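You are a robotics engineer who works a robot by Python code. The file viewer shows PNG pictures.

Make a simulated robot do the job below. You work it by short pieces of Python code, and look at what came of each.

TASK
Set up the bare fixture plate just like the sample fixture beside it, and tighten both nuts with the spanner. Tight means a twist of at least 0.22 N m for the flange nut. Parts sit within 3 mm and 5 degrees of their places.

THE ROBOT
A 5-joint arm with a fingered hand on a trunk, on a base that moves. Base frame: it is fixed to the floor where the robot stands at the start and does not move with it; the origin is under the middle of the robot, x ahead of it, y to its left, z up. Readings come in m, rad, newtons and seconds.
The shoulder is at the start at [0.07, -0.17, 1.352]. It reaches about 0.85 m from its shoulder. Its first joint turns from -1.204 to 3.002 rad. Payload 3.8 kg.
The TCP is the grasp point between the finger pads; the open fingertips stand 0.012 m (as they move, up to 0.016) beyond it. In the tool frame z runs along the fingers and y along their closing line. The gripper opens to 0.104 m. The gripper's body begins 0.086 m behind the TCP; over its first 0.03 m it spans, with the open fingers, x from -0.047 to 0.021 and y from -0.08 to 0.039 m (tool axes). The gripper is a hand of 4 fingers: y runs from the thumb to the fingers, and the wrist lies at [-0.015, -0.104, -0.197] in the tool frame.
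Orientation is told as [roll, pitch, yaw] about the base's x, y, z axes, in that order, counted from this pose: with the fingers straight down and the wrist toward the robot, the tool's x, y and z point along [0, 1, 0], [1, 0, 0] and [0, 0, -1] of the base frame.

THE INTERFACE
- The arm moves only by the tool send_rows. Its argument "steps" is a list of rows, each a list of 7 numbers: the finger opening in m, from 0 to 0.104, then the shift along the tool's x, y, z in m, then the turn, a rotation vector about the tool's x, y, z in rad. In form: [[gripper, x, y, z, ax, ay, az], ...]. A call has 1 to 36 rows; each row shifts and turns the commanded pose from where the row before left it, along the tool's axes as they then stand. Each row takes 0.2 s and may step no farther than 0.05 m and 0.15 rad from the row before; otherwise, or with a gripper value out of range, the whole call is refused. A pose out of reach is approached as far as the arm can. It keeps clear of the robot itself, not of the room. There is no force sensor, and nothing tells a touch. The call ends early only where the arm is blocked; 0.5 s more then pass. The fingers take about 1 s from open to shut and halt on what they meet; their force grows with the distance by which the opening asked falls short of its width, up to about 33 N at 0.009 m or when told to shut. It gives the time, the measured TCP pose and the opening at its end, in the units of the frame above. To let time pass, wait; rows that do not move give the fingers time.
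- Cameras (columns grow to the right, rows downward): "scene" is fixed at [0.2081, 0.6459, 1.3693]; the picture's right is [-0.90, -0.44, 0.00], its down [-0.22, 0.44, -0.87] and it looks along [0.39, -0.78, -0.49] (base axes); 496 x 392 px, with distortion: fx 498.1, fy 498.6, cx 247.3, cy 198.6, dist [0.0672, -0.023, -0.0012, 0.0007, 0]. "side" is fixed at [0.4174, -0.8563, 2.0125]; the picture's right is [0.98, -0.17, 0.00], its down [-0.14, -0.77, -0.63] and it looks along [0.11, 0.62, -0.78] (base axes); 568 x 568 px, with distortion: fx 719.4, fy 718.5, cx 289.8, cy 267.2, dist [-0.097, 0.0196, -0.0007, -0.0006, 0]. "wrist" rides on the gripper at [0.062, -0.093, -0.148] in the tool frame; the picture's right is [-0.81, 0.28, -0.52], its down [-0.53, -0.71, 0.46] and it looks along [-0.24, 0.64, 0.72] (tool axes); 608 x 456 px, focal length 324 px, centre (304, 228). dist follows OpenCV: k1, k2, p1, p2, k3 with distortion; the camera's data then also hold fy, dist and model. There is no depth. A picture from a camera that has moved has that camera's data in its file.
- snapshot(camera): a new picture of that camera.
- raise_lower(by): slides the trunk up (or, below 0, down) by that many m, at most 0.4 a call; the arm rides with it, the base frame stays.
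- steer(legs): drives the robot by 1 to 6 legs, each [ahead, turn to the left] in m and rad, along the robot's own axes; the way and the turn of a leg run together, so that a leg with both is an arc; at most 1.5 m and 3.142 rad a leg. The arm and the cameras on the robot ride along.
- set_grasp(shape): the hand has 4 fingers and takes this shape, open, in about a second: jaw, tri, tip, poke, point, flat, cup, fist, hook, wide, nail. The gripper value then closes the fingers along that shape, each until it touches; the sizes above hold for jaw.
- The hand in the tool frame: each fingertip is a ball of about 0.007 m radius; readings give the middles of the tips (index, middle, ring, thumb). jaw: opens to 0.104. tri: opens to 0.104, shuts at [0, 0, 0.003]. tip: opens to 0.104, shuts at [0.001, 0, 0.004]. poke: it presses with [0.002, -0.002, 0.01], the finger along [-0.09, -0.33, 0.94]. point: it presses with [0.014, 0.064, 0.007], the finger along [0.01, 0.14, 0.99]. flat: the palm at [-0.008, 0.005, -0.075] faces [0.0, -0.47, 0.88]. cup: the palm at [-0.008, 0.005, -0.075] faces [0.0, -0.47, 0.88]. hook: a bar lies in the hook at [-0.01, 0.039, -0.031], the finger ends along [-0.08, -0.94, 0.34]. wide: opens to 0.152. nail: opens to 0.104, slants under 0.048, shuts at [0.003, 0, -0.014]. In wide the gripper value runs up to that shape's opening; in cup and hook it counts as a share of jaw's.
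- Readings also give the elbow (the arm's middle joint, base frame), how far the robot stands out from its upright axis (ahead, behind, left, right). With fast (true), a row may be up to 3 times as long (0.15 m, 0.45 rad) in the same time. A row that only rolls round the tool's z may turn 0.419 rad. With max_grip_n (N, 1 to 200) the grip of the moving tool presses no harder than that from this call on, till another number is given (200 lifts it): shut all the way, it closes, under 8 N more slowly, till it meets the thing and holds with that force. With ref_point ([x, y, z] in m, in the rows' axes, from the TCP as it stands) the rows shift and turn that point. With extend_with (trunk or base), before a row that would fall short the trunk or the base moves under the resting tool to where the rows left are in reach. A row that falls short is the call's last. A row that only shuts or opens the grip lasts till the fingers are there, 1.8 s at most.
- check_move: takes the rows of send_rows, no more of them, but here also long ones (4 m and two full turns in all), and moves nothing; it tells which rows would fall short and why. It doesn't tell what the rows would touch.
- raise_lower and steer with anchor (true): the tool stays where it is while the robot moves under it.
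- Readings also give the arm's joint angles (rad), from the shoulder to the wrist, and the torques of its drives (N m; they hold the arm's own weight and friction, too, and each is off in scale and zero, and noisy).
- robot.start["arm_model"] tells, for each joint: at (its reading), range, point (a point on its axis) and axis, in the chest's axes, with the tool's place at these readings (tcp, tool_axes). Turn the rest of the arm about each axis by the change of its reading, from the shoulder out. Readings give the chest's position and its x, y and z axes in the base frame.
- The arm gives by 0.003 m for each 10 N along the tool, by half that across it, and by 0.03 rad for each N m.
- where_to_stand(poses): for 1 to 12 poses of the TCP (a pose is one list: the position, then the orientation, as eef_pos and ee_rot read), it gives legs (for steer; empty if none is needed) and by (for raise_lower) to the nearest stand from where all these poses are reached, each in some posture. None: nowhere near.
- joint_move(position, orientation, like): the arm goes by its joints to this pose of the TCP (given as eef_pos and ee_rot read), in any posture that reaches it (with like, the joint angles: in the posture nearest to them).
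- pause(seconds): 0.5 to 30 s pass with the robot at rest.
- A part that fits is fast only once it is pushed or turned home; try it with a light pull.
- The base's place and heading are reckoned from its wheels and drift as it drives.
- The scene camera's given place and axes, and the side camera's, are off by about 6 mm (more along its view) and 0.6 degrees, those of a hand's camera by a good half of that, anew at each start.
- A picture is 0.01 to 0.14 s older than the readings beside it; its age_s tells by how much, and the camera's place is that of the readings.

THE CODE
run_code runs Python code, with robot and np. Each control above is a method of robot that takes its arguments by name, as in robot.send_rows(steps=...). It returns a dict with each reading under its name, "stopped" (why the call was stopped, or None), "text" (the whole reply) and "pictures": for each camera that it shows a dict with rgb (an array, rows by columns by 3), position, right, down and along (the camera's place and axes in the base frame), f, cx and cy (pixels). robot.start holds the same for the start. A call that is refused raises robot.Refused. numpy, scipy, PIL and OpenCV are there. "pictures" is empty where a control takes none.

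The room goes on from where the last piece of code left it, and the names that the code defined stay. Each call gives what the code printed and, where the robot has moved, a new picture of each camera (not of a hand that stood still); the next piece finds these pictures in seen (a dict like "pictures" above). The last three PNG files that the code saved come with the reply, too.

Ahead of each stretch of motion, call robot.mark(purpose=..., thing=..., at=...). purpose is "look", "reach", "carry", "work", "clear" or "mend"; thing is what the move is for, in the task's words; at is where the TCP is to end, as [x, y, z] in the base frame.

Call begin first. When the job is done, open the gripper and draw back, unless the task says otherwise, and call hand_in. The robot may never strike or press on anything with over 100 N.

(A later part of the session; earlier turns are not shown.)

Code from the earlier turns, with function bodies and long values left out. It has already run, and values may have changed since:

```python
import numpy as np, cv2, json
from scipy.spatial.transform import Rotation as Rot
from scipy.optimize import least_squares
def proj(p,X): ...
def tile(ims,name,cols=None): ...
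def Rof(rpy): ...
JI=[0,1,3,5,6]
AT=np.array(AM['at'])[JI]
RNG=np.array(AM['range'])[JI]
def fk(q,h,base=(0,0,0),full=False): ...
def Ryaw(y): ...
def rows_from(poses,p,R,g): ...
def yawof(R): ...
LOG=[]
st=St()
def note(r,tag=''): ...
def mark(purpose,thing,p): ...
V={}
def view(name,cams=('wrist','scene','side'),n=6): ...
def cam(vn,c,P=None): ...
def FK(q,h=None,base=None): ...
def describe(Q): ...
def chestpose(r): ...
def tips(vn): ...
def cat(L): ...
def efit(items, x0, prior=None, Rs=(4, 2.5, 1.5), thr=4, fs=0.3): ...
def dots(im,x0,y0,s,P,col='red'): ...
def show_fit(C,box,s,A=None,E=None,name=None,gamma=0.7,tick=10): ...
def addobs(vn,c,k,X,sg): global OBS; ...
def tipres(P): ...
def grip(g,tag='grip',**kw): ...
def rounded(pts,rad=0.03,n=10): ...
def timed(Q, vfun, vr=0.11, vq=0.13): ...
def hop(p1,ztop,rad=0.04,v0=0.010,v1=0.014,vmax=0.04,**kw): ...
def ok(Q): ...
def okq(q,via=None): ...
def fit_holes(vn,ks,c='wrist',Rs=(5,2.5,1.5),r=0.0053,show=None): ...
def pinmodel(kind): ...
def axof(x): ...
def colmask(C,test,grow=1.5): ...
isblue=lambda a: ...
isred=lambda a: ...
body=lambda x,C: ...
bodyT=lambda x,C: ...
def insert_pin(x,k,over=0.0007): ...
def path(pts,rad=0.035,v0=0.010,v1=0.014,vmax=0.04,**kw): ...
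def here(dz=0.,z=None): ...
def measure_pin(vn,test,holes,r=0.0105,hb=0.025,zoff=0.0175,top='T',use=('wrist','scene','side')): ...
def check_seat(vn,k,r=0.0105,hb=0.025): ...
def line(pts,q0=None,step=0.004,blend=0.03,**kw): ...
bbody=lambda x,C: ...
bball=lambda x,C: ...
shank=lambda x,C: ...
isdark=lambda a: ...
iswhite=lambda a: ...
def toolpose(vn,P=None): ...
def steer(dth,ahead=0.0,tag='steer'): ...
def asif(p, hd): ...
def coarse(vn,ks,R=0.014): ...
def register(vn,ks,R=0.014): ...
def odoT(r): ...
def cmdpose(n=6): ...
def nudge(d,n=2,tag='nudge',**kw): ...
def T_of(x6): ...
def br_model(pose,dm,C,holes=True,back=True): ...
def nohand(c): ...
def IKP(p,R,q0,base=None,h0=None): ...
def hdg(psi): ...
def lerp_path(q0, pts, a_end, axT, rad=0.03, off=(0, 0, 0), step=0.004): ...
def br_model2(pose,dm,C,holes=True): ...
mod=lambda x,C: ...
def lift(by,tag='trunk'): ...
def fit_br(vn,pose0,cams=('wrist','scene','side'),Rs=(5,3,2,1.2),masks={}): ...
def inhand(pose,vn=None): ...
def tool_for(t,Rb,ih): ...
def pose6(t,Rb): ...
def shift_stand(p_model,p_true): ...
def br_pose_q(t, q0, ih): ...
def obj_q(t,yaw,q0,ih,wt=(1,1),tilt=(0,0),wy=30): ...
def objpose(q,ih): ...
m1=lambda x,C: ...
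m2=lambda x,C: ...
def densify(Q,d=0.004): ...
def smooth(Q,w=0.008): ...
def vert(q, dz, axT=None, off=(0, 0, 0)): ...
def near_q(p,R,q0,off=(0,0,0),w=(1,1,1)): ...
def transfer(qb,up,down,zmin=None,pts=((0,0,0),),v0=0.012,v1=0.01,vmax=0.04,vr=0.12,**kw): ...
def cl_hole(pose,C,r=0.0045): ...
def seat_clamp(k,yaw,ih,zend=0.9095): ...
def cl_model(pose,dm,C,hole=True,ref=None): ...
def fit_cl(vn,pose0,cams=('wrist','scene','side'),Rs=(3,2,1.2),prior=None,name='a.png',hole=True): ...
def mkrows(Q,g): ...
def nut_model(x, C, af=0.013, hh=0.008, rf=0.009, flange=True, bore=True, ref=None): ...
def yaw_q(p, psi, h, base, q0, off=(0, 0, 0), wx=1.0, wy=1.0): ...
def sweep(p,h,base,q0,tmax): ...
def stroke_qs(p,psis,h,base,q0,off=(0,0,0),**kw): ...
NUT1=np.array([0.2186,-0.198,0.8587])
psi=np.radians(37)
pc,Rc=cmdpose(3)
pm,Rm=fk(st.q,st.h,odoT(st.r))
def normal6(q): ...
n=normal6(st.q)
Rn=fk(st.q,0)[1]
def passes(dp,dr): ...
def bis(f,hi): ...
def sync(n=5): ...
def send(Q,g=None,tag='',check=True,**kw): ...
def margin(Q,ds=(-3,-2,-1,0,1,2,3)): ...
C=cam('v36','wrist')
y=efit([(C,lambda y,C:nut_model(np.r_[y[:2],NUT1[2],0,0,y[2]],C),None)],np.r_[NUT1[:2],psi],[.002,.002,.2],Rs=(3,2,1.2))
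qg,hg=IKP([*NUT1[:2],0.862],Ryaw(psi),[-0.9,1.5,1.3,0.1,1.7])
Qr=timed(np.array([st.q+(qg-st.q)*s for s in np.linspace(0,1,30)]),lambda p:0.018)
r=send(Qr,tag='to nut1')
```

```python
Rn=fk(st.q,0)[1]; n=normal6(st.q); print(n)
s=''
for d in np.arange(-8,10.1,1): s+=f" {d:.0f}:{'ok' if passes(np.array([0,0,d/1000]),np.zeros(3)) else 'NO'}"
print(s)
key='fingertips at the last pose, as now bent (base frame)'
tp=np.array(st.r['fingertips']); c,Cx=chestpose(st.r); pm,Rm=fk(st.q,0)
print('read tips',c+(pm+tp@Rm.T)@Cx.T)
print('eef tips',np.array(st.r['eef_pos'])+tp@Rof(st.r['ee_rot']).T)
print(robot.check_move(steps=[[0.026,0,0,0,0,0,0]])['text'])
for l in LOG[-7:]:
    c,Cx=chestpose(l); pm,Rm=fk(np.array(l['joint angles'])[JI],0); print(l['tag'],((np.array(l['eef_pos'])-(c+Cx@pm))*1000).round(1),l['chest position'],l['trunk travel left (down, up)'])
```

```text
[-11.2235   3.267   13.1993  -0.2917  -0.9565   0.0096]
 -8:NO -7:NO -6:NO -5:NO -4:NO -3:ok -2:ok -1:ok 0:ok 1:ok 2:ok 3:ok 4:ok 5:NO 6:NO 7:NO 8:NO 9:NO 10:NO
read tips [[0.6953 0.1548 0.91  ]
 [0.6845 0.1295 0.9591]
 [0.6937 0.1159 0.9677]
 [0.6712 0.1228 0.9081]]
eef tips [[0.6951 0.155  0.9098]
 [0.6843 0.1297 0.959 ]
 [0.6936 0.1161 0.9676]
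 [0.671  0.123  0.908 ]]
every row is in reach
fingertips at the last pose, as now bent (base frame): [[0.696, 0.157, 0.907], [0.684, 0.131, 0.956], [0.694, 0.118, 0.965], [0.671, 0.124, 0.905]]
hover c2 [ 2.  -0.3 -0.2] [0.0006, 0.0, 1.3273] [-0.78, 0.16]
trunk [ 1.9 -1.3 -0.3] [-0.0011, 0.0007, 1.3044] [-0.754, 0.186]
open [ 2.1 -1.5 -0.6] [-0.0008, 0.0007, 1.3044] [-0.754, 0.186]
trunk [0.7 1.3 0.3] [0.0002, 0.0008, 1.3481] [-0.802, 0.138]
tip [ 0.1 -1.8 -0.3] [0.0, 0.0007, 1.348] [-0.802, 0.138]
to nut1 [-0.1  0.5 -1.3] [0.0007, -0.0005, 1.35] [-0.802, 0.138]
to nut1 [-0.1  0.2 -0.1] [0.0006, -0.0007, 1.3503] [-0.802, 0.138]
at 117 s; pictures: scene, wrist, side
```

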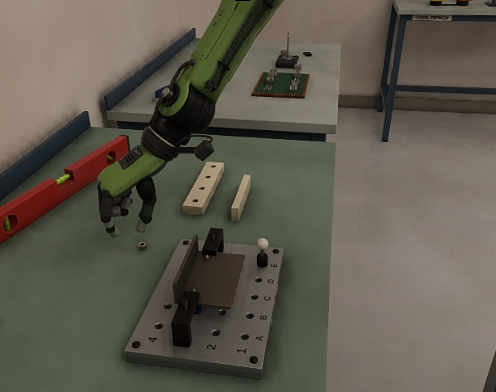

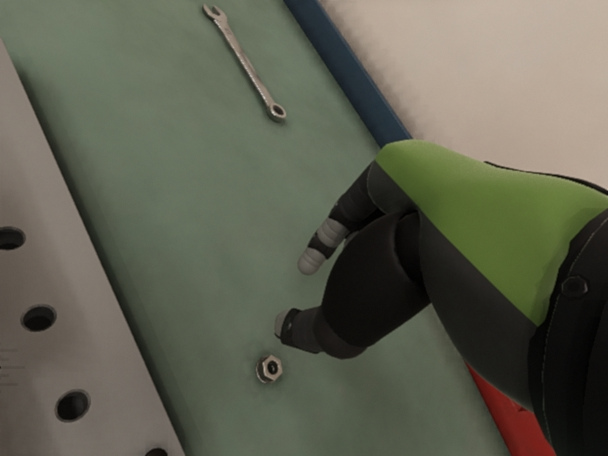

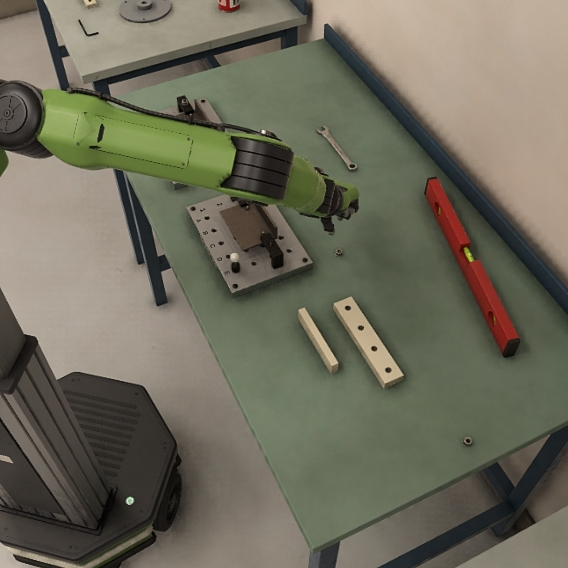

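```python
def project(p,R,q0,h):
    def f(q): p1,R1=fk(q,h); return np.r_[p1-p,0.5*Rot.from_matrix(R1@R.T).as_rotvec()]*1000
    return least_squares(f,q0).x
def readcmd(n=5):
    pc,Rc=cmdpose(n); c,Cx=chestpose(st.r); return Cx.T@(pc-c)+[0,0,c[2]],Cx.T@Rc
def diff(a,b): return np.r_[a[0]-b[0],Rot.from_matrix(a[1]@b[1].T).as_rotvec()]*1000
def sync(n=5):
    qr=np.array(st.r['joint angles'])[JI].astype(float); st.h=st.r['chest position'][2]
    c=readcmd(n); st.q=project(*c,qr,st.h); st.cmd=fk(st.q,st.h)
    print('sync: reported-projected',diff(c,st.cmd).round(1),'projected-read',diff(st.cmd,fk(qr,st.h)).round(1))
sync()
qg,hg=IKP([*NUT1[:2],0.862],Ryaw(psi),[-0.9,1.5,1.3,0.1,1.7])
Qr=timed(np.array([st.q+(qg-st.q)*s for s in np.linspace(0,1,30)]),lambda p:0.015); margin(Qr,(-5,-4,-3,-2,-1,0,1,2,3,4,5))
```

```text
sync: reported-projected [ 2.1 -0.6 -2.4  0.2  0.7 -0. ] projected-read [-0.4  1.3 -0.6  0.5 -0.1  0.6]
margin  -5:NO -4:NO -3:NO -2:NO -1:ok 0:ok 1:ok 2:ok 3:ok 4:NO 5:NO
at 117 s; pictures: scene, wrist, side
```

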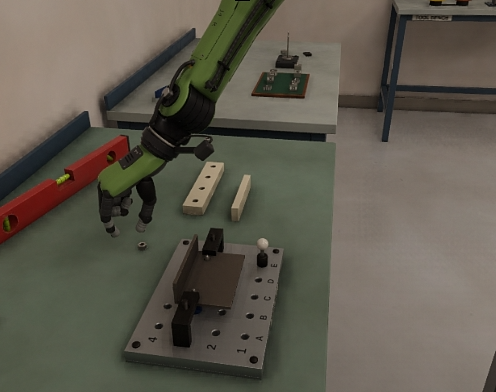

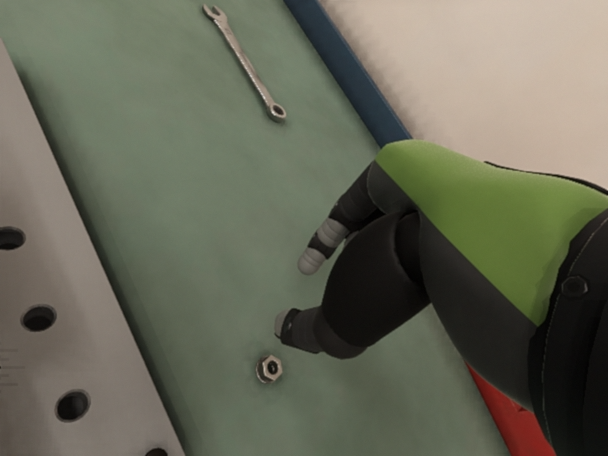

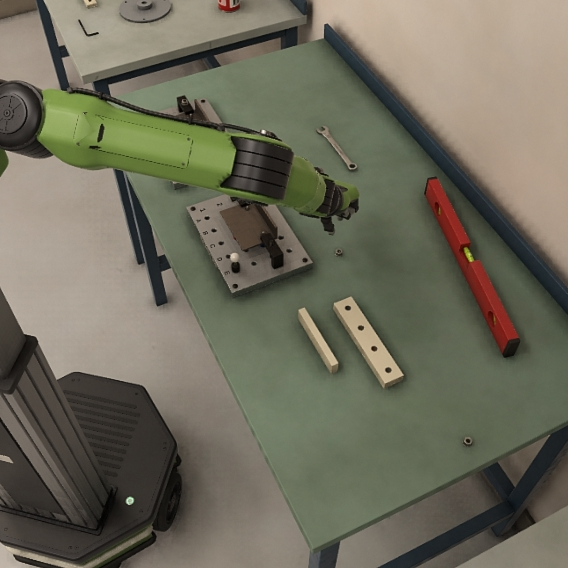

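```python
import re
Rn=fk(st.q,0)[1]; n=normal6(st.q); nh=n[:3]/np.linalg.norm(n[:3])
for d in [0.005,0.006,0.008,0.012,0.02,-0.005,-0.006,-0.008,-0.012,-0.02]:
    t_=robot.check_move(steps=[[0.026,*map(float,Rn.T@(nh*d)),0,0,0]])['text']; print(d,re.findall(r'short by [^;)]*',t_) or t_[:20])
for sg in (1,-1):
    t_=robot.check_move(steps=[[0.026,*map(float,Rn.T@(nh*sg*0.0005)),0,0,0]]*24)['text']; print(sg,t_[:260])
def ramp(Q,d):
    N=len(Q); return robot.check_move(steps=rows_from([fk(q,st.h+d/1000*(i+1)/N) for i,q in enumerate(Q)],*st.cmd,st.g))['text'][:60].split('\n')[0]
Qd=np.array([st.q+(qg-st.q)*s for s in np.linspace(0,1,21)[1:]])
for d in [-10,10,-20,20]: print(d,ramp(Qd,d))
```

```text
0.005 ['short by 0.005 m and 0.0 rad']
0.006 ['short by 0.006 m and 0.0 rad']
0.008 ['short by 0.008 m and 0.0 rad']
0.012 ['short by 0.012 m and 0.0 rad']
0.02 ['short by 0.02 m and 0.0 rad']
-0.005 ['short by 0.005 m and 0.0 rad']
-0.006 ['short by 0.006 m and 0.0 rad']
-0.008 ['short by 0.008 m and 0.0 rad']
-0.012 ['short by 0.012 m and 0.0 rad']
-0.02 ['short by 0.02 m and 0.0 rad']
1 would fall short: row 10 (row 10: the arm can't take that pose from this posture; short by 0.003 m and 0.0 rad; no clear posture reaches the last pose from here; it does with the tool turned by [0.157, 0.209, 0.017] rad about the base axes; with extend_with th
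-1 would fall short: row 8 (row 8: the arm can't take that pose from this posture; short by 0.003 m and 0.0 rad; no clear posture reaches the last pose from here; with extend_with the robot looks for a place from which the rows are in reach)
fingertips at the las
-10 would fall short: row 4, 10, 20 (row 4: the arm can't take t
10 would fall short: row 12, 16 (row 12: the arm can't take tha
-20 would fall short: row 3, 6, 9, 14, 19 (row 3: the arm can't 
20 would fall short: row 6, 10, 13, 16, 20 (row 6: the arm can'
at 117 s; pictures: scene, wrist, side
```

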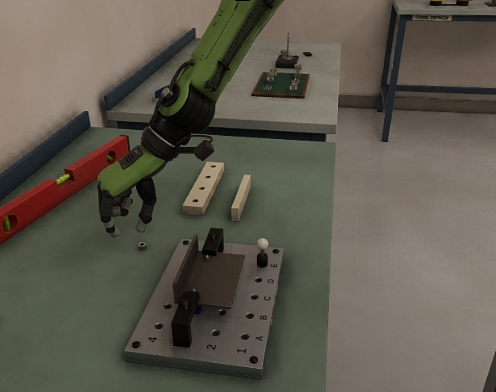

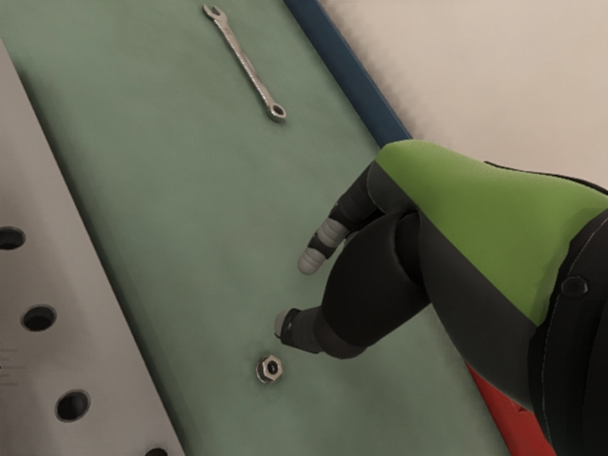

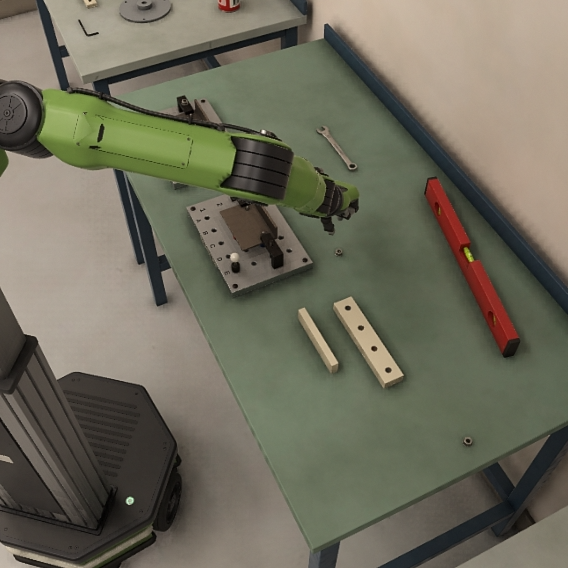

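```python
view('v37')
from PIL import Image
for c in ('wrist','scene','side'):
    Image.fromarray(np.asarray(V['v37'][c]['rgb']).astype(np.uint8)).resize((int(V['v37'][c]['rgb'].shape[1]*1.7),int(V['v37'][c]['rgb'].shape[0]*1.7)),Image.LANCZOS).save(c+'.png')
print(NUT1,psi,qg,Qr)
print(RNG)
```

```text
[ 0.2186 -0.198   0.8587] 0.6457718232379019 [-0.9336  1.5271  1.3711  0.0447  1.735 ] [[-0.88    1.5209  1.471  -0.116   1.7008]
 [-0.9033  1.5236  1.4275 -0.046   1.7157]
 [-0.9243  1.526   1.3884  0.0168  1.7291]
 [-0.9336  1.5271  1.3711  0.0447  1.735 ]]
[[-1.1519  2.9671]
 [-0.4014  2.5656]
 [ 0.0349  2.5133]
 [-2.0071  2.0071]
 [-3.002   3.002 ]]
at 117 s; pictures: wrist.png, scene.png, side.png
```

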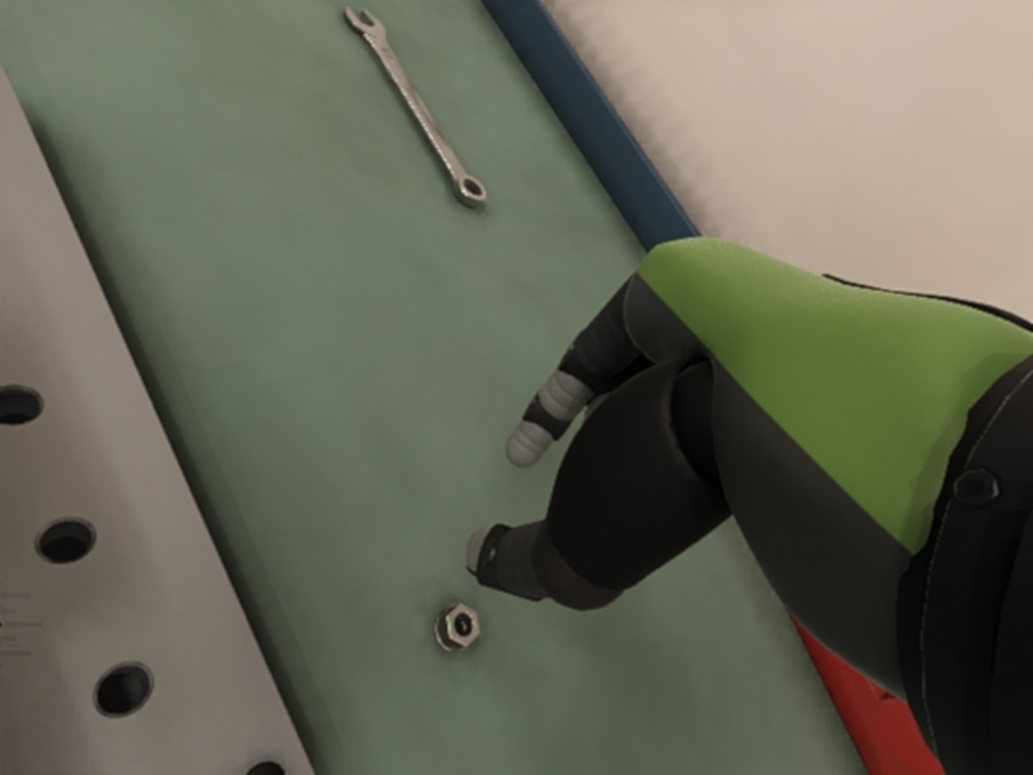

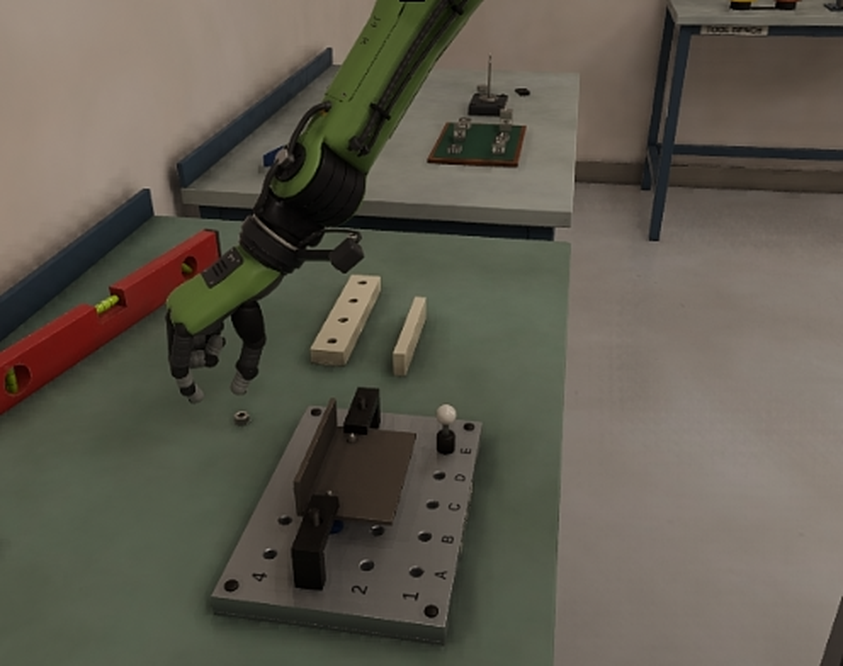

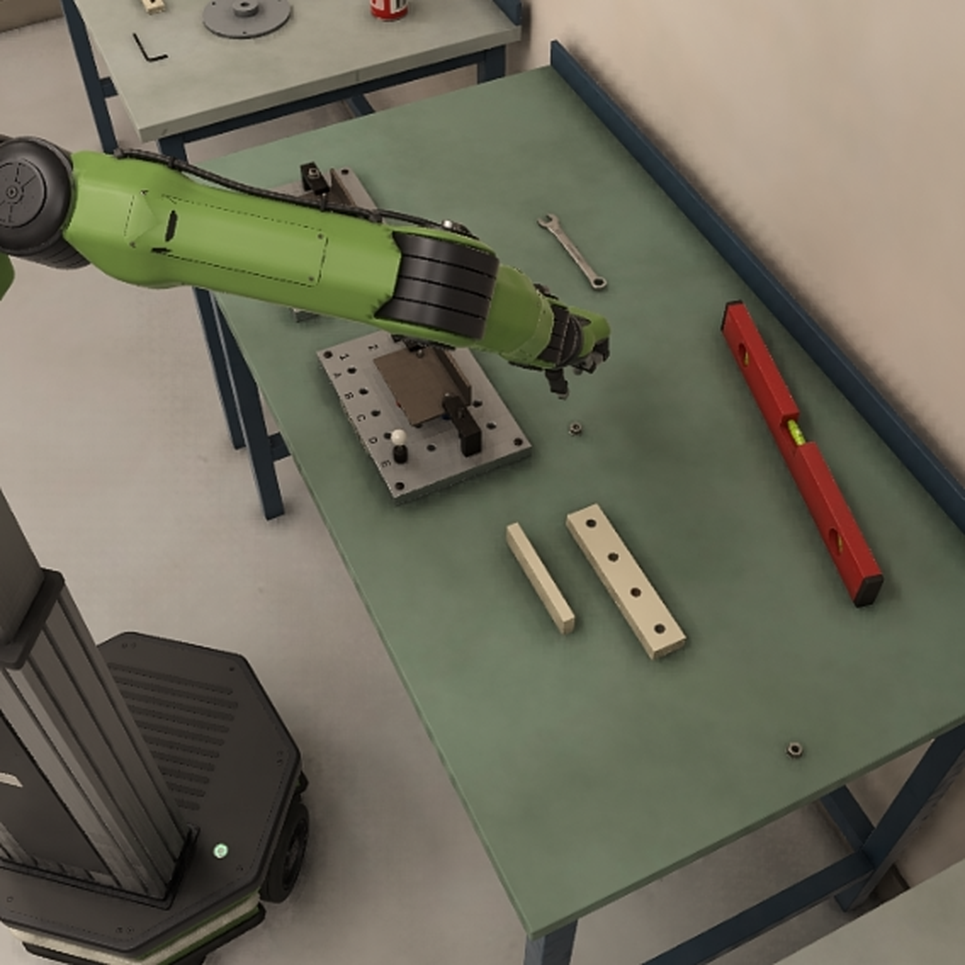

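```python
C=cam('v37','wrist')
x0=np.r_[NUT1,0,0,psi]
x=efit([(C,lambda x,C:nut_model(np.r_[x[:2],NUT1[2],0,0,x[2]],C),None)],np.r_[NUT1[:2],psi],[.002,.002,.1],Rs=(3,2,1.2))
print(x,np.degrees(x[2]),efit.res)
u,w_=proj(C,NUT1)[0].astype(int)
show_fit(C,(u-25,w_-25,u+25,w_+25),16,nut_model(np.r_[x[:2],NUT1[2],0,0,x[2]],C)[0],name='a.png',gamma=0.6)
margin(Qr,ds=(-3,-2,-1,0,1,2,3,4,5,6))
describe(Qr)
print(hg)
```

```text
[ 0.2189 -0.1976  0.6408] 36.71727169459715 0.24499937424968923
margin  -3:NO -2:NO -1:ok 0:ok 1:ok 2:ok 3:ok 4:NO 5:NO 6:NO
[-0.88  1.52  1.47 -0.12  1.7 ] [ 0.224 -0.17   0.909] yaw 36 tilt 4.5
[-0.9   1.52  1.43 -0.05  1.72] [ 0.222 -0.182  0.904] yaw 37 tilt 2.5
[-0.92  1.53  1.39  0.02  1.73] [ 0.22  -0.193  0.901] yaw 37 tilt 0.8
[-0.93  1.53  1.37  0.04  1.74] [ 0.219 -0.198  0.9  ] yaw 37 tilt 0.0
1.3125484151467266
at 117 s; pictures: scene, wrist, side, a.png
```

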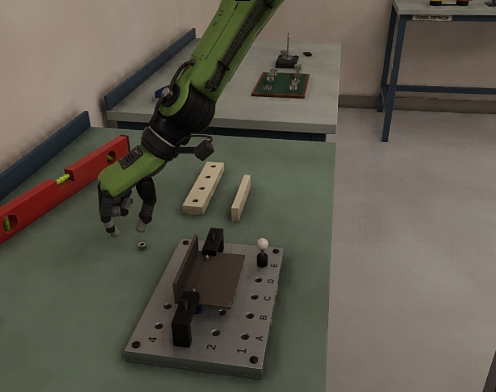

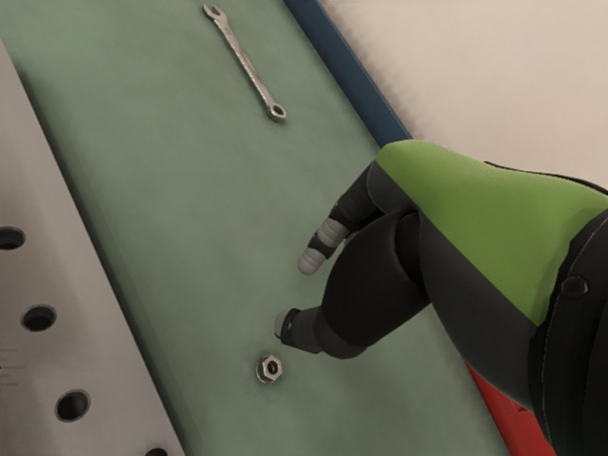

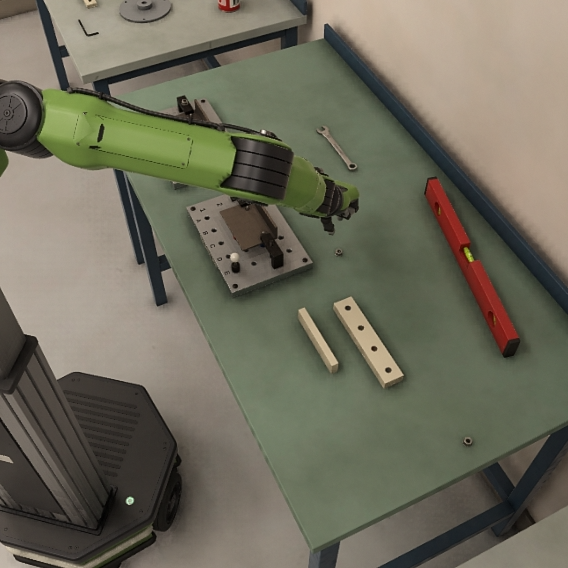

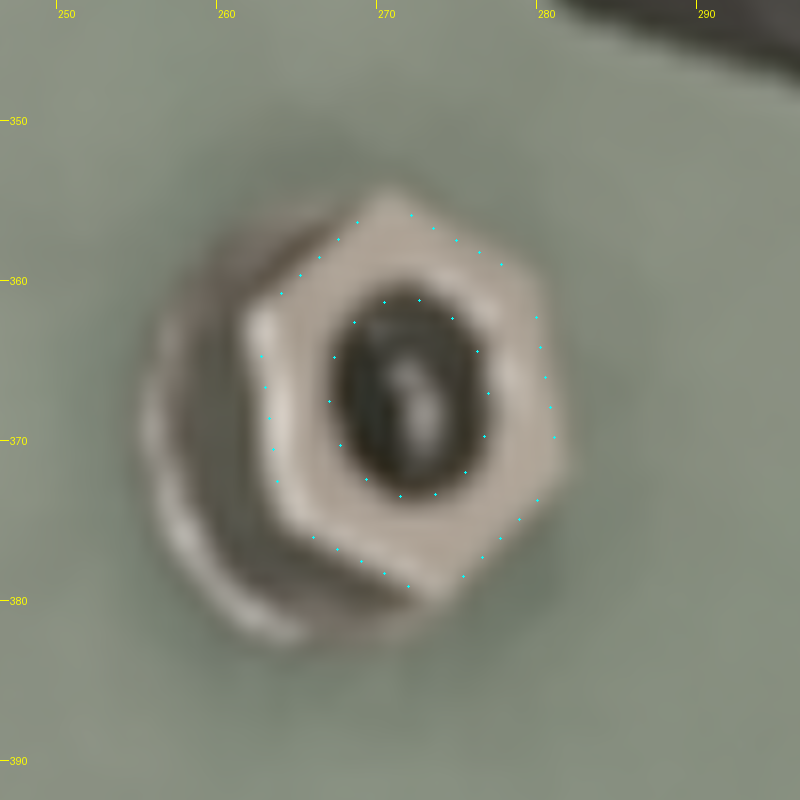

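```python
NUT1=np.array([0.2189,-0.1977,0.8587])
st.cmd=(st.cmd[0]-np.array([0,0,0.001]),st.cmd[1])
mark('reach','flange nut',np.r_[NUT1[:2],0.862])
send(Qr,tag='hover nut1')
view('v38')
p,R=toolpose('v38'); print(p,np.degrees(yawof(R)),R[:,2]); print(tips('v38'))
C=cam('v38','wrist')
x=efit([(C,lambda x,C:nut_model(np.r_[x[:2],NUT1[2],0,0,x[2]],C),nohand)],np.r_[NUT1[:2],psi],[.002,.002,.1],Rs=(3,2,1.2))
print(x,np.degrees(x[2]),efit.res)
u,w_=proj(C,NUT1)[0].astype(int)
show_fit(C,(u-60,w_-90,u+90,w_+40),6,np.vstack([nut_model(np.r_[x[:2],NUT1[2],0,0,x[2]],C)[0],tips('v38')]),name='a.png',gamma=0.6)
```

```text
[hover nut1] t=118.6 stop=None eef=[0.6873, 0.1041, 0.8994] open=0.0252 dq=[-0.0014  0.0019 -0.0031  0.0043  0.005 ] chest=[0.001, -0.0007, 1.3498] odo=[0.0031, 0.0009, 1.212]
   reached-planned mm [ 0.4 -0.4 -0.2]
[ 0.219  -0.1984  0.8996] 36.899186328626115 [-0.0025  0.0012 -1.    ]
[[ 0.2344 -0.1862  0.8961]
 [ 0.2217 -0.2077  0.9466]
 [ 0.2275 -0.2234  0.9545]
 [ 0.2021 -0.21    0.8972]]
[ 0.2184 -0.1977  0.6202] 35.53245497498344 0.1075179477569802
at 119 s; pictures: scene, wrist, side, a.png
```

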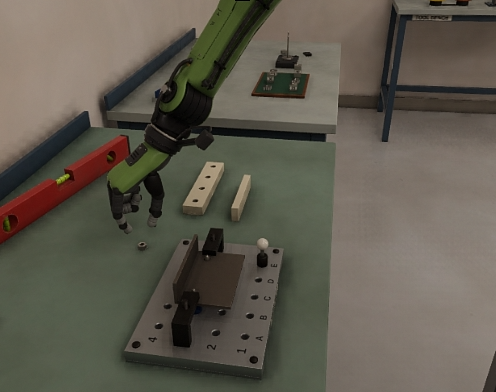

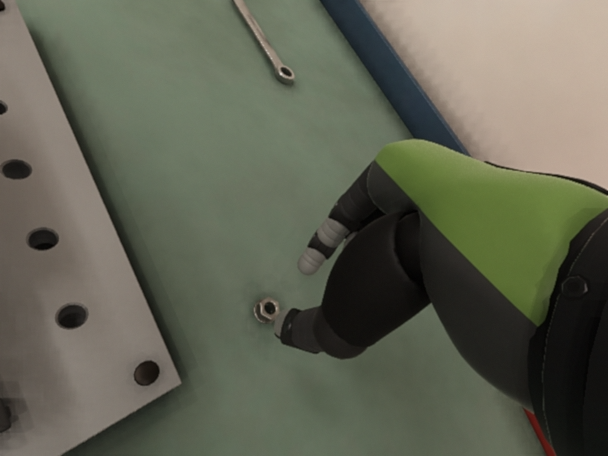

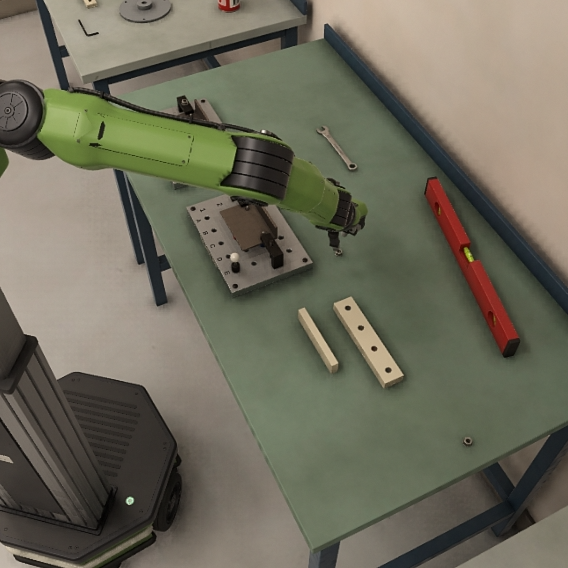

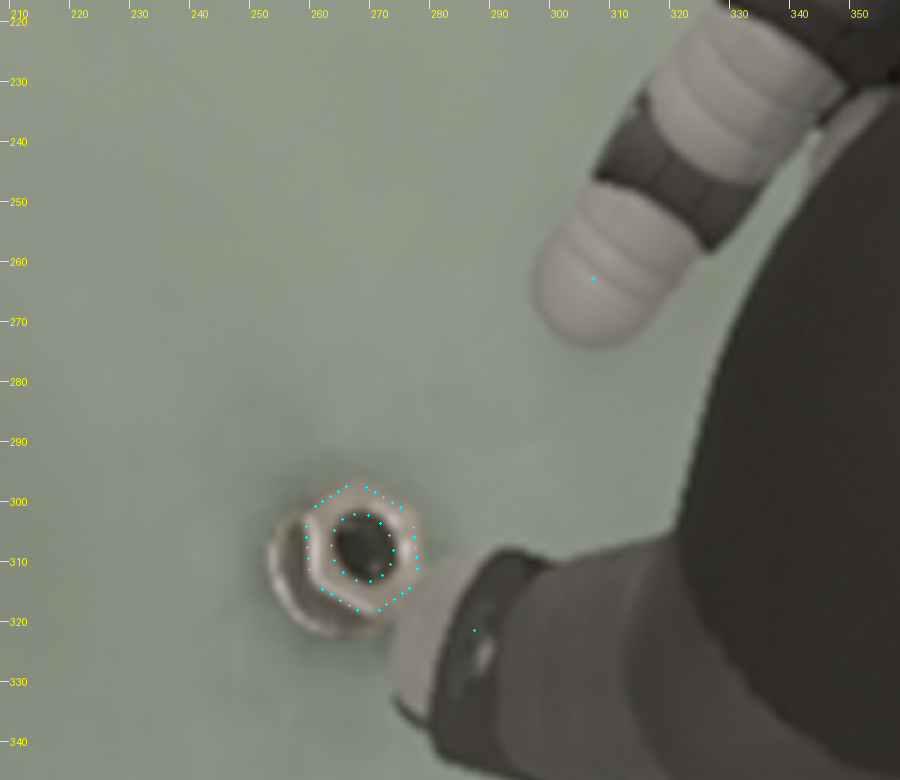

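```python
for i,l in enumerate(LOG):
    if i>0 and (abs(l['chest position'][2]-LOG[i-1]['chest position'][2])>0.0012 or 'trunk' in l['tag']):
        print(i,l['tag'],l['time'],LOG[i-1]['chest position'][2],l['chest position'][2],[k['chest position'][2] for k in LOG[i+1:i+4]],LOG[i-1]['trunk travel left (down, up)'],l['trunk travel left (down, up)'])
print([ (l['tag'],l['chest position'][2],l['trunk travel left (down, up)']) for l in LOG[-8:]])
```

```text
28 trunk 67.2 1.352 1.4551 [1.4551, 1.4557, 1.4558] [-0.805, 0.135] [-0.91, 0.03]
34 trunk 81.3 1.4553 1.4285 [1.4285, 1.428, 1.4292] [-0.908, 0.032] [-0.881, 0.059]
37 seat c1 90.1 1.428 1.4292 [1.4291, 1.4292, 1.429] [-0.881, 0.059] [-0.881, 0.059]
41 trunk 98.2 1.429 1.3274 [1.3277, 1.3273, 1.3273] [-0.881, 0.059] [-0.779, 0.161]
46 trunk 109.9 1.3273 1.3044 [1.3044, 1.3481, 1.348] [-0.78, 0.16] [-0.754, 0.186]
48 trunk 112.3 1.3044 1.3481 [1.348, 1.35, 1.3503] [-0.754, 0.186] [-0.802, 0.138]
50 to nut1 116.3 1.348 1.35 [1.3503, 1.3498] [-0.802, 0.138] [-0.802, 0.138]
[('hover c2', 1.3273, [-0.78, 0.16]), ('trunk', 1.3044, [-0.754, 0.186]), ('open', 1.3044, [-0.754, 0.186]), ('trunk', 1.3481, [-0.802, 0.138]), ('tip', 1.348, [-0.802, 0.138]), ('to nut1', 1.35, [-0.802, 0.138]), ('to nut1', 1.3503, [-0.802, 0.138]), ('hover nut1', 1.3498, [-0.802, 0.138])]
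at 119 s; pictures: none, as the robot has not moved
```

```python
lift(-0.0372)
view('v39')
p,R=toolpose('v39'); print(p,np.degrees(yawof(R)),R[:,2]); print(tips('v39'))
C=cam('v39','wrist')
u,w_=proj(C,NUT1)[0].astype(int)
a=show_fit(C,(u-50,w_-50,u+50,w_+50),7,np.vstack([nut_model(np.r_[NUT1,0,0,psi],C)[0],tips('v39')]),gamma=0.6)
C=cam('v39','scene'); u,w_=proj(C,NUT1)[0].astype(int)
b=show_fit(C,(u-25,w_-30,u+25,w_+20),14,np.vstack([nut_model(np.r_[NUT1,0,0,psi],C)[0],tips('v39')]),gamma=0.6)
tile([a,b],'a.png')
```

```text
[trunk] t=119.7 stop=None eef=[0.6877, 0.1049, 0.8622] open=0.0252 dq=[-0.0014  0.0049 -0.0041  0.0043  0.009 ] chest=[-0.001, -0.0003, 1.312] odo=[0.0031, 0.0009, 1.212]
[-0.764, 0.176]
sync: reported-projected [ 0.7 -0.4 -1.   0.3  0.2  0.1] projected-read [-0.5 -0.2 -0.4 -2.9 -0.2  2.6]
[ 0.2201 -0.1978  0.8627] 36.82043344139279 [-0.002   0.0015 -1.    ]
[[ 0.2353 -0.1863  0.859 ]
 [ 0.2227 -0.2072  0.9097]
 [ 0.2285 -0.2229  0.9176]
 [ 0.2032 -0.2095  0.8603]]
at 120 s; pictures: scene, wrist, side, a.png
```

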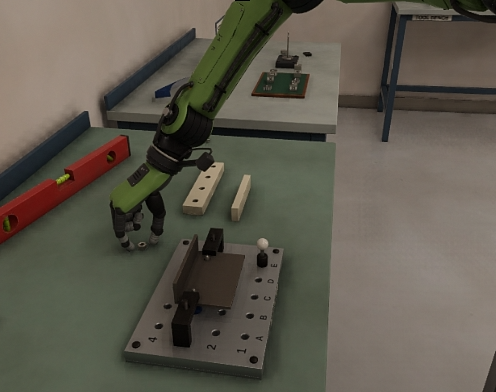

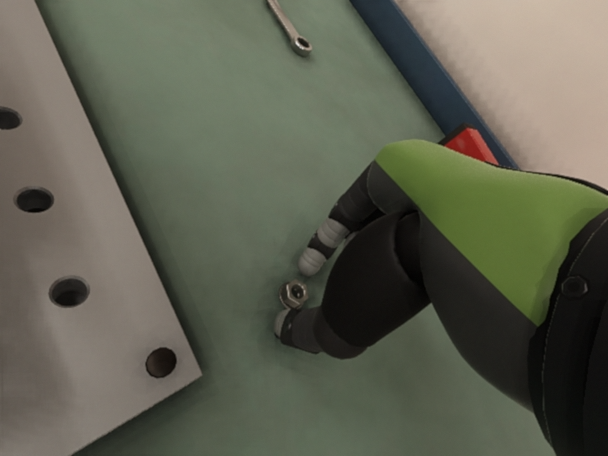

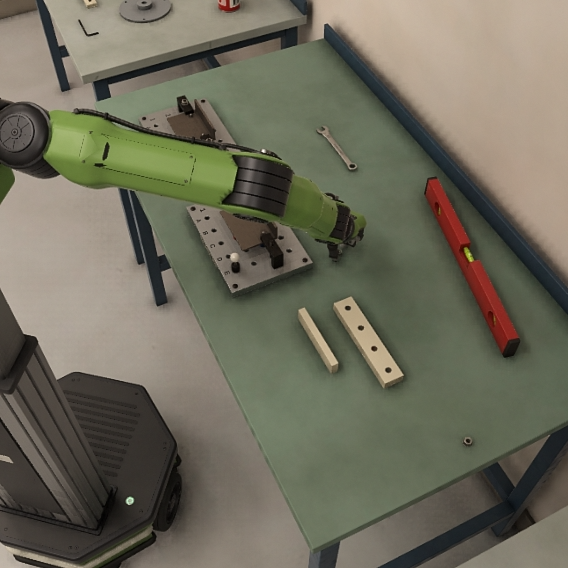

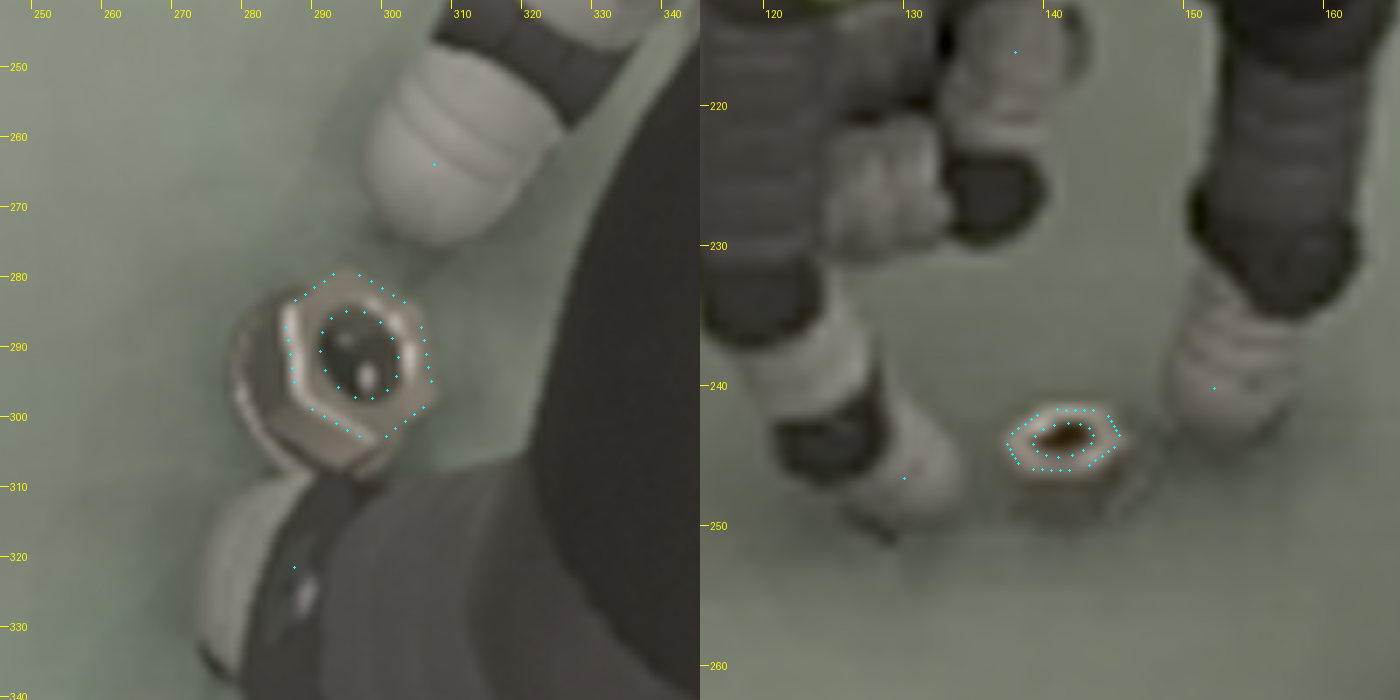

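```python
p,R=FK(st.q); print(p)
tgt=p+np.array([-0.0004,0.0002,-0.002])
Q=[near_q(p+(tgt-p)*s,R,st.q) for s in (0.6,1.0)]
describe(Q); margin(Q)
send(Q,tag='down nut1')
p,R=FK(np.array(st.r['joint angles'])[JI]); print(p+np.array(st.r['fingertips'])@R.T, st.r['joint torques'])
```

```text
[ 0.2199 -0.1984  0.8622]
[-0.92  1.52  1.37  0.03  1.72] [ 0.22  -0.198  0.861] yaw 37 tilt 0.6
[-0.92  1.51  1.38  0.02  1.71] [ 0.219 -0.198  0.86 ] yaw 37 tilt 1.0
margin  -3:ok -2:ok -1:ok 0:ok 1:ok 2:ok 3:ok
[down nut1] t=120.5 stop=None eef=[0.6856, 0.1061, 0.8622] open=0.0264 dq=[-0.0063  0.0088 -0.0005  0.0052  0.0083] chest=[-0.0, 0.0002, 1.3136] odo=[0.0031, 0.0009, 1.21]
   reached-planned mm [-0.2  0.8  2.3]
[[ 0.2355 -0.1862  0.8587]
 [ 0.2213 -0.2068  0.9096]
 [ 0.227  -0.2225  0.9176]
 [ 0.2029 -0.2106  0.8593]] [1.91, 8.95, 0.1, -1.05, 0.06, 0.06, 0.09]
at 120 s; pictures: scene, wrist, side
```

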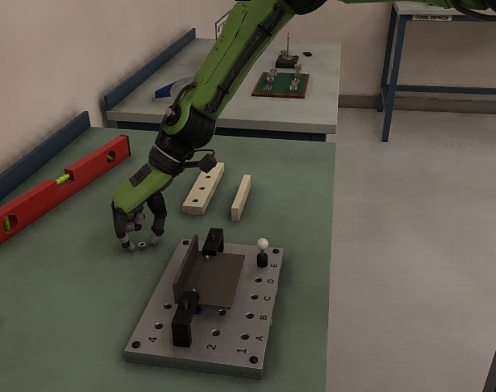

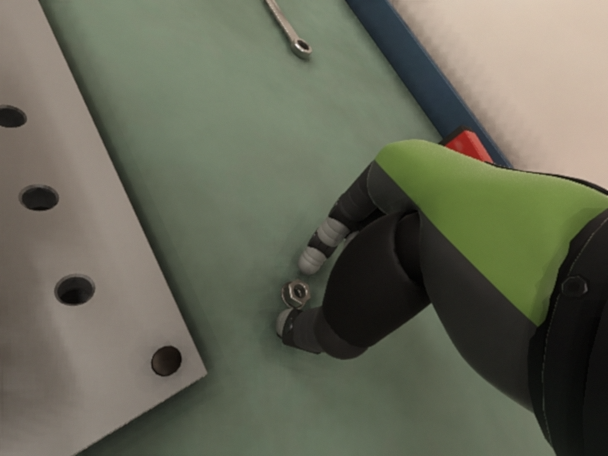

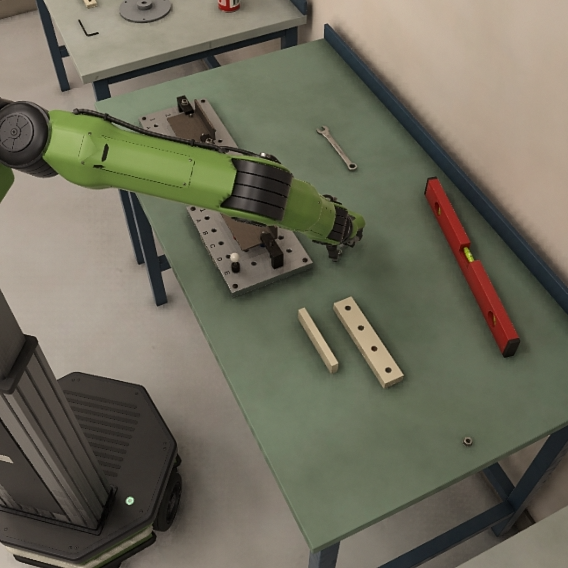

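```python
print(st.r['fingertips'],LOG[-2]['fingertips'],LOG[-3]['fingertips'])
for l in LOG[-5:]: print(l['tag'],l['joint torques'],l['opening'],l['chest position'],l['chest axes'][2])
view('v40')
p,R=toolpose('v40'); print(p,np.degrees(yawof(R)),R[:,2]); print(tips('v40'))
C=cam('v40','wrist')
x=efit([(C,lambda x,C:nut_model(np.r_[x[:2],NUT1[2],0,0,x[2]],C),None)],np.r_[NUT1[:2],psi],[.002,.002,.1],Rs=(3,2,1.2)); print(x)
u,w_=proj(C,NUT1)[0].astype(int)
a=show_fit(C,(u-50,w_-50,u+50,w_+50),7,np.vstack([nut_model(np.r_[NUT1,0,0,psi],C)[0],tips('v40')]),gamma=0.6)
C=cam('v40','scene'); u,w_=proj(C,NUT1)[0].astype(int)
b=show_fit(C,(u-25,w_-30,u+25,w_+20),14,np.vstack([nut_model(np.r_[NUT1,0,0,psi],C)[0],tips('v40')]),gamma=0.6)
tile([a,b],'a.png')
```

```text
[[-0.0007, 0.0197, 0.0041], [-0.009, -0.0035, -0.047], [-0.025, -0.0083, -0.055], [-0.0007, -0.0211, 0.003]] [[0.0001, 0.0191, 0.0037], [-0.009, -0.0035, -0.047], [-0.025, -0.0083, -0.055], [0.0008, -0.0205, 0.0024]] [[0.0005, 0.0196, 0.0035], [-0.009, -0.0035, -0.047], [-0.025, -0.0083, -0.055], [0.0008, -0.0205, 0.0024]]
to nut1 [4.87, 10.17, -0.02, -0.52, 0.09, -0.26, 0.07] 0.0252 [0.0007, -0.0005, 1.35] [0.0001, 0.0001, 1.0]
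to nut1 [3.73, 10.64, -0.01, -0.79, 0.08, -0.26, 0.11] 0.0252 [0.0006, -0.0007, 1.3503] [0.0, -0.0001, 1.0]
hover nut1 [3.29, 10.15, 0.04, -1.13, 0.09, -0.14, 0.09] 0.0252 [0.001, -0.0007, 1.3498] [0.0004, -0.0001, 1.0]
trunk [3.74, 8.68, 0.18, -1.21, 0.07, -0.14, -0.03] 0.0252 [-0.001, -0.0003, 1.312] [-0.0002, 0.0, 1.0]
down nut1 [1.91, 8.95, 0.1, -1.05, 0.06, 0.06, 0.09] 0.0264 [-0.0, 0.0002, 1.3136] [-0.0007, -0.0003, 1.0]
[ 0.2193 -0.1974  0.8626] 36.874264928917384 [ 0.0125  0.0011 -0.9999]
[[ 0.2355 -0.1862  0.8587]
 [ 0.2213 -0.2068  0.9096]
 [ 0.227  -0.2225  0.9176]
 [ 0.2029 -0.2106  0.8593]]
[ 0.2193 -0.1978  0.6328]
at 120 s; pictures: a.png
```

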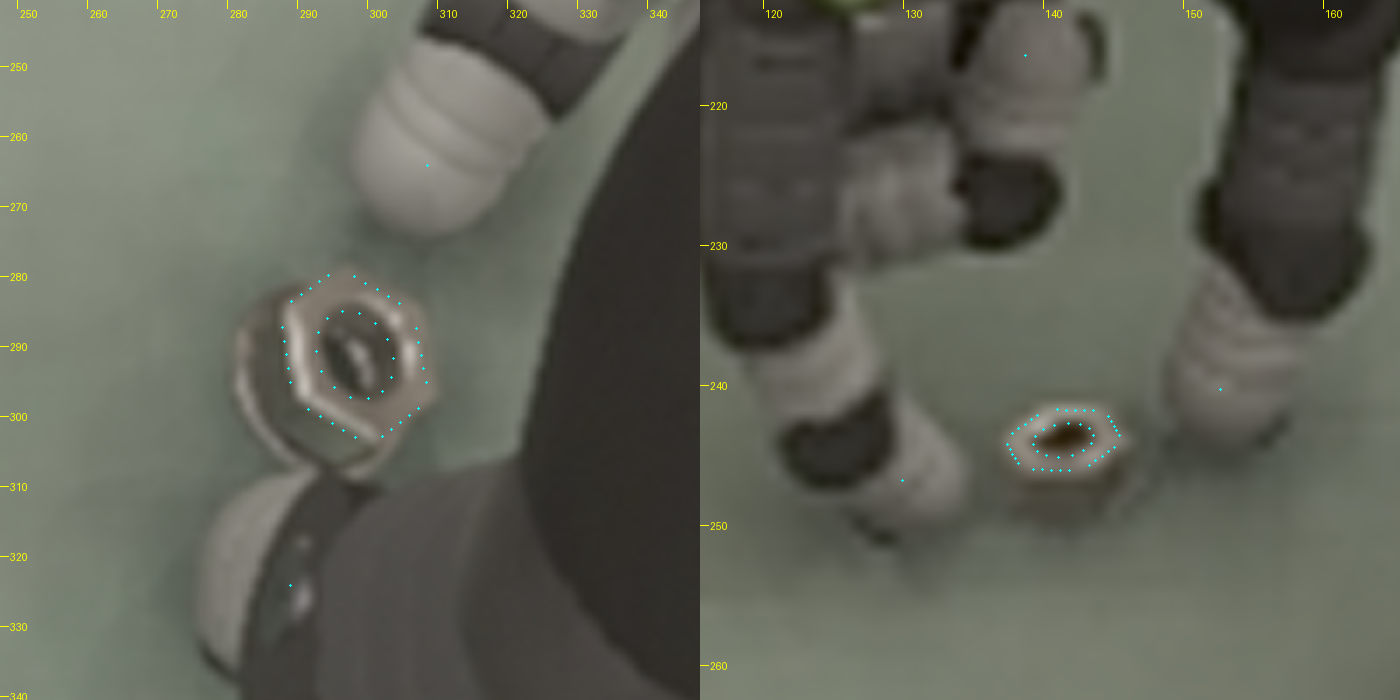

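```python
grip(0.0,'pinch nut1',max_grip_n=8)
def nutview(vn,P,ps,name='a.png',fit=True):
    view(vn); C=cam(vn,'wrist'); x=np.r_[P,0,0,ps]
    if fit:
        y=efit([(C,lambda x,C:nut_model(np.r_[x[:2],P[2],0,0,x[2]],C),None)],np.r_[P[:2],ps],[.002,.002,.1],Rs=(3,2,1.2)); x=np.r_[y[:2],P[2],0,0,y[2]]; print('nut',x,np.degrees(x[5]),efit.res)
    ims=[]
    for c,hw,s in (('wrist',45,7),('scene',22,14),('side',18,17)):
        C=cam(vn,c); u,w_=proj(C,P)[0].astype(int)
        ims.append(show_fit(C,(u-hw,w_-hw,u+hw,w_+hw),s,np.vstack([nut_model(x,C)[0],tips(vn)]),gamma=0.6))
    tile(ims,name); print('tips',tips(vn)[[0,3]],st.r['joint torques']); return x
nutview('v41',NUT1,psi)
```

```text
[pinch nut1] t=121.8 stop=None eef=[0.6851, 0.1057, 0.8624] open=0.0074 dq=[-0.0093  0.0118 -0.0005  0.0062  0.0133] chest=[-0.0005, -0.0001, 1.3135] odo=[0.0031, 0.0009, 1.212]
[[0.0011, 0.0092, 0.0033], [-0.0089, -0.0044, -0.0494], [-0.0254, -0.0069, -0.0573], [-0.0008, -0.0156, 0.0025]]
nut [ 0.2181 -0.198   0.8587  0.      0.      0.4693] 26.890742444932428 0.5059393954721847
tips [[ 0.2257 -0.1911  0.8593]
 [ 0.207  -0.2074  0.86  ]] [3.4, 7.97, -0.02, -0.75, 0.06, -0.25, -0.01]
at 122 s; pictures: scene, wrist, side, a.png
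```

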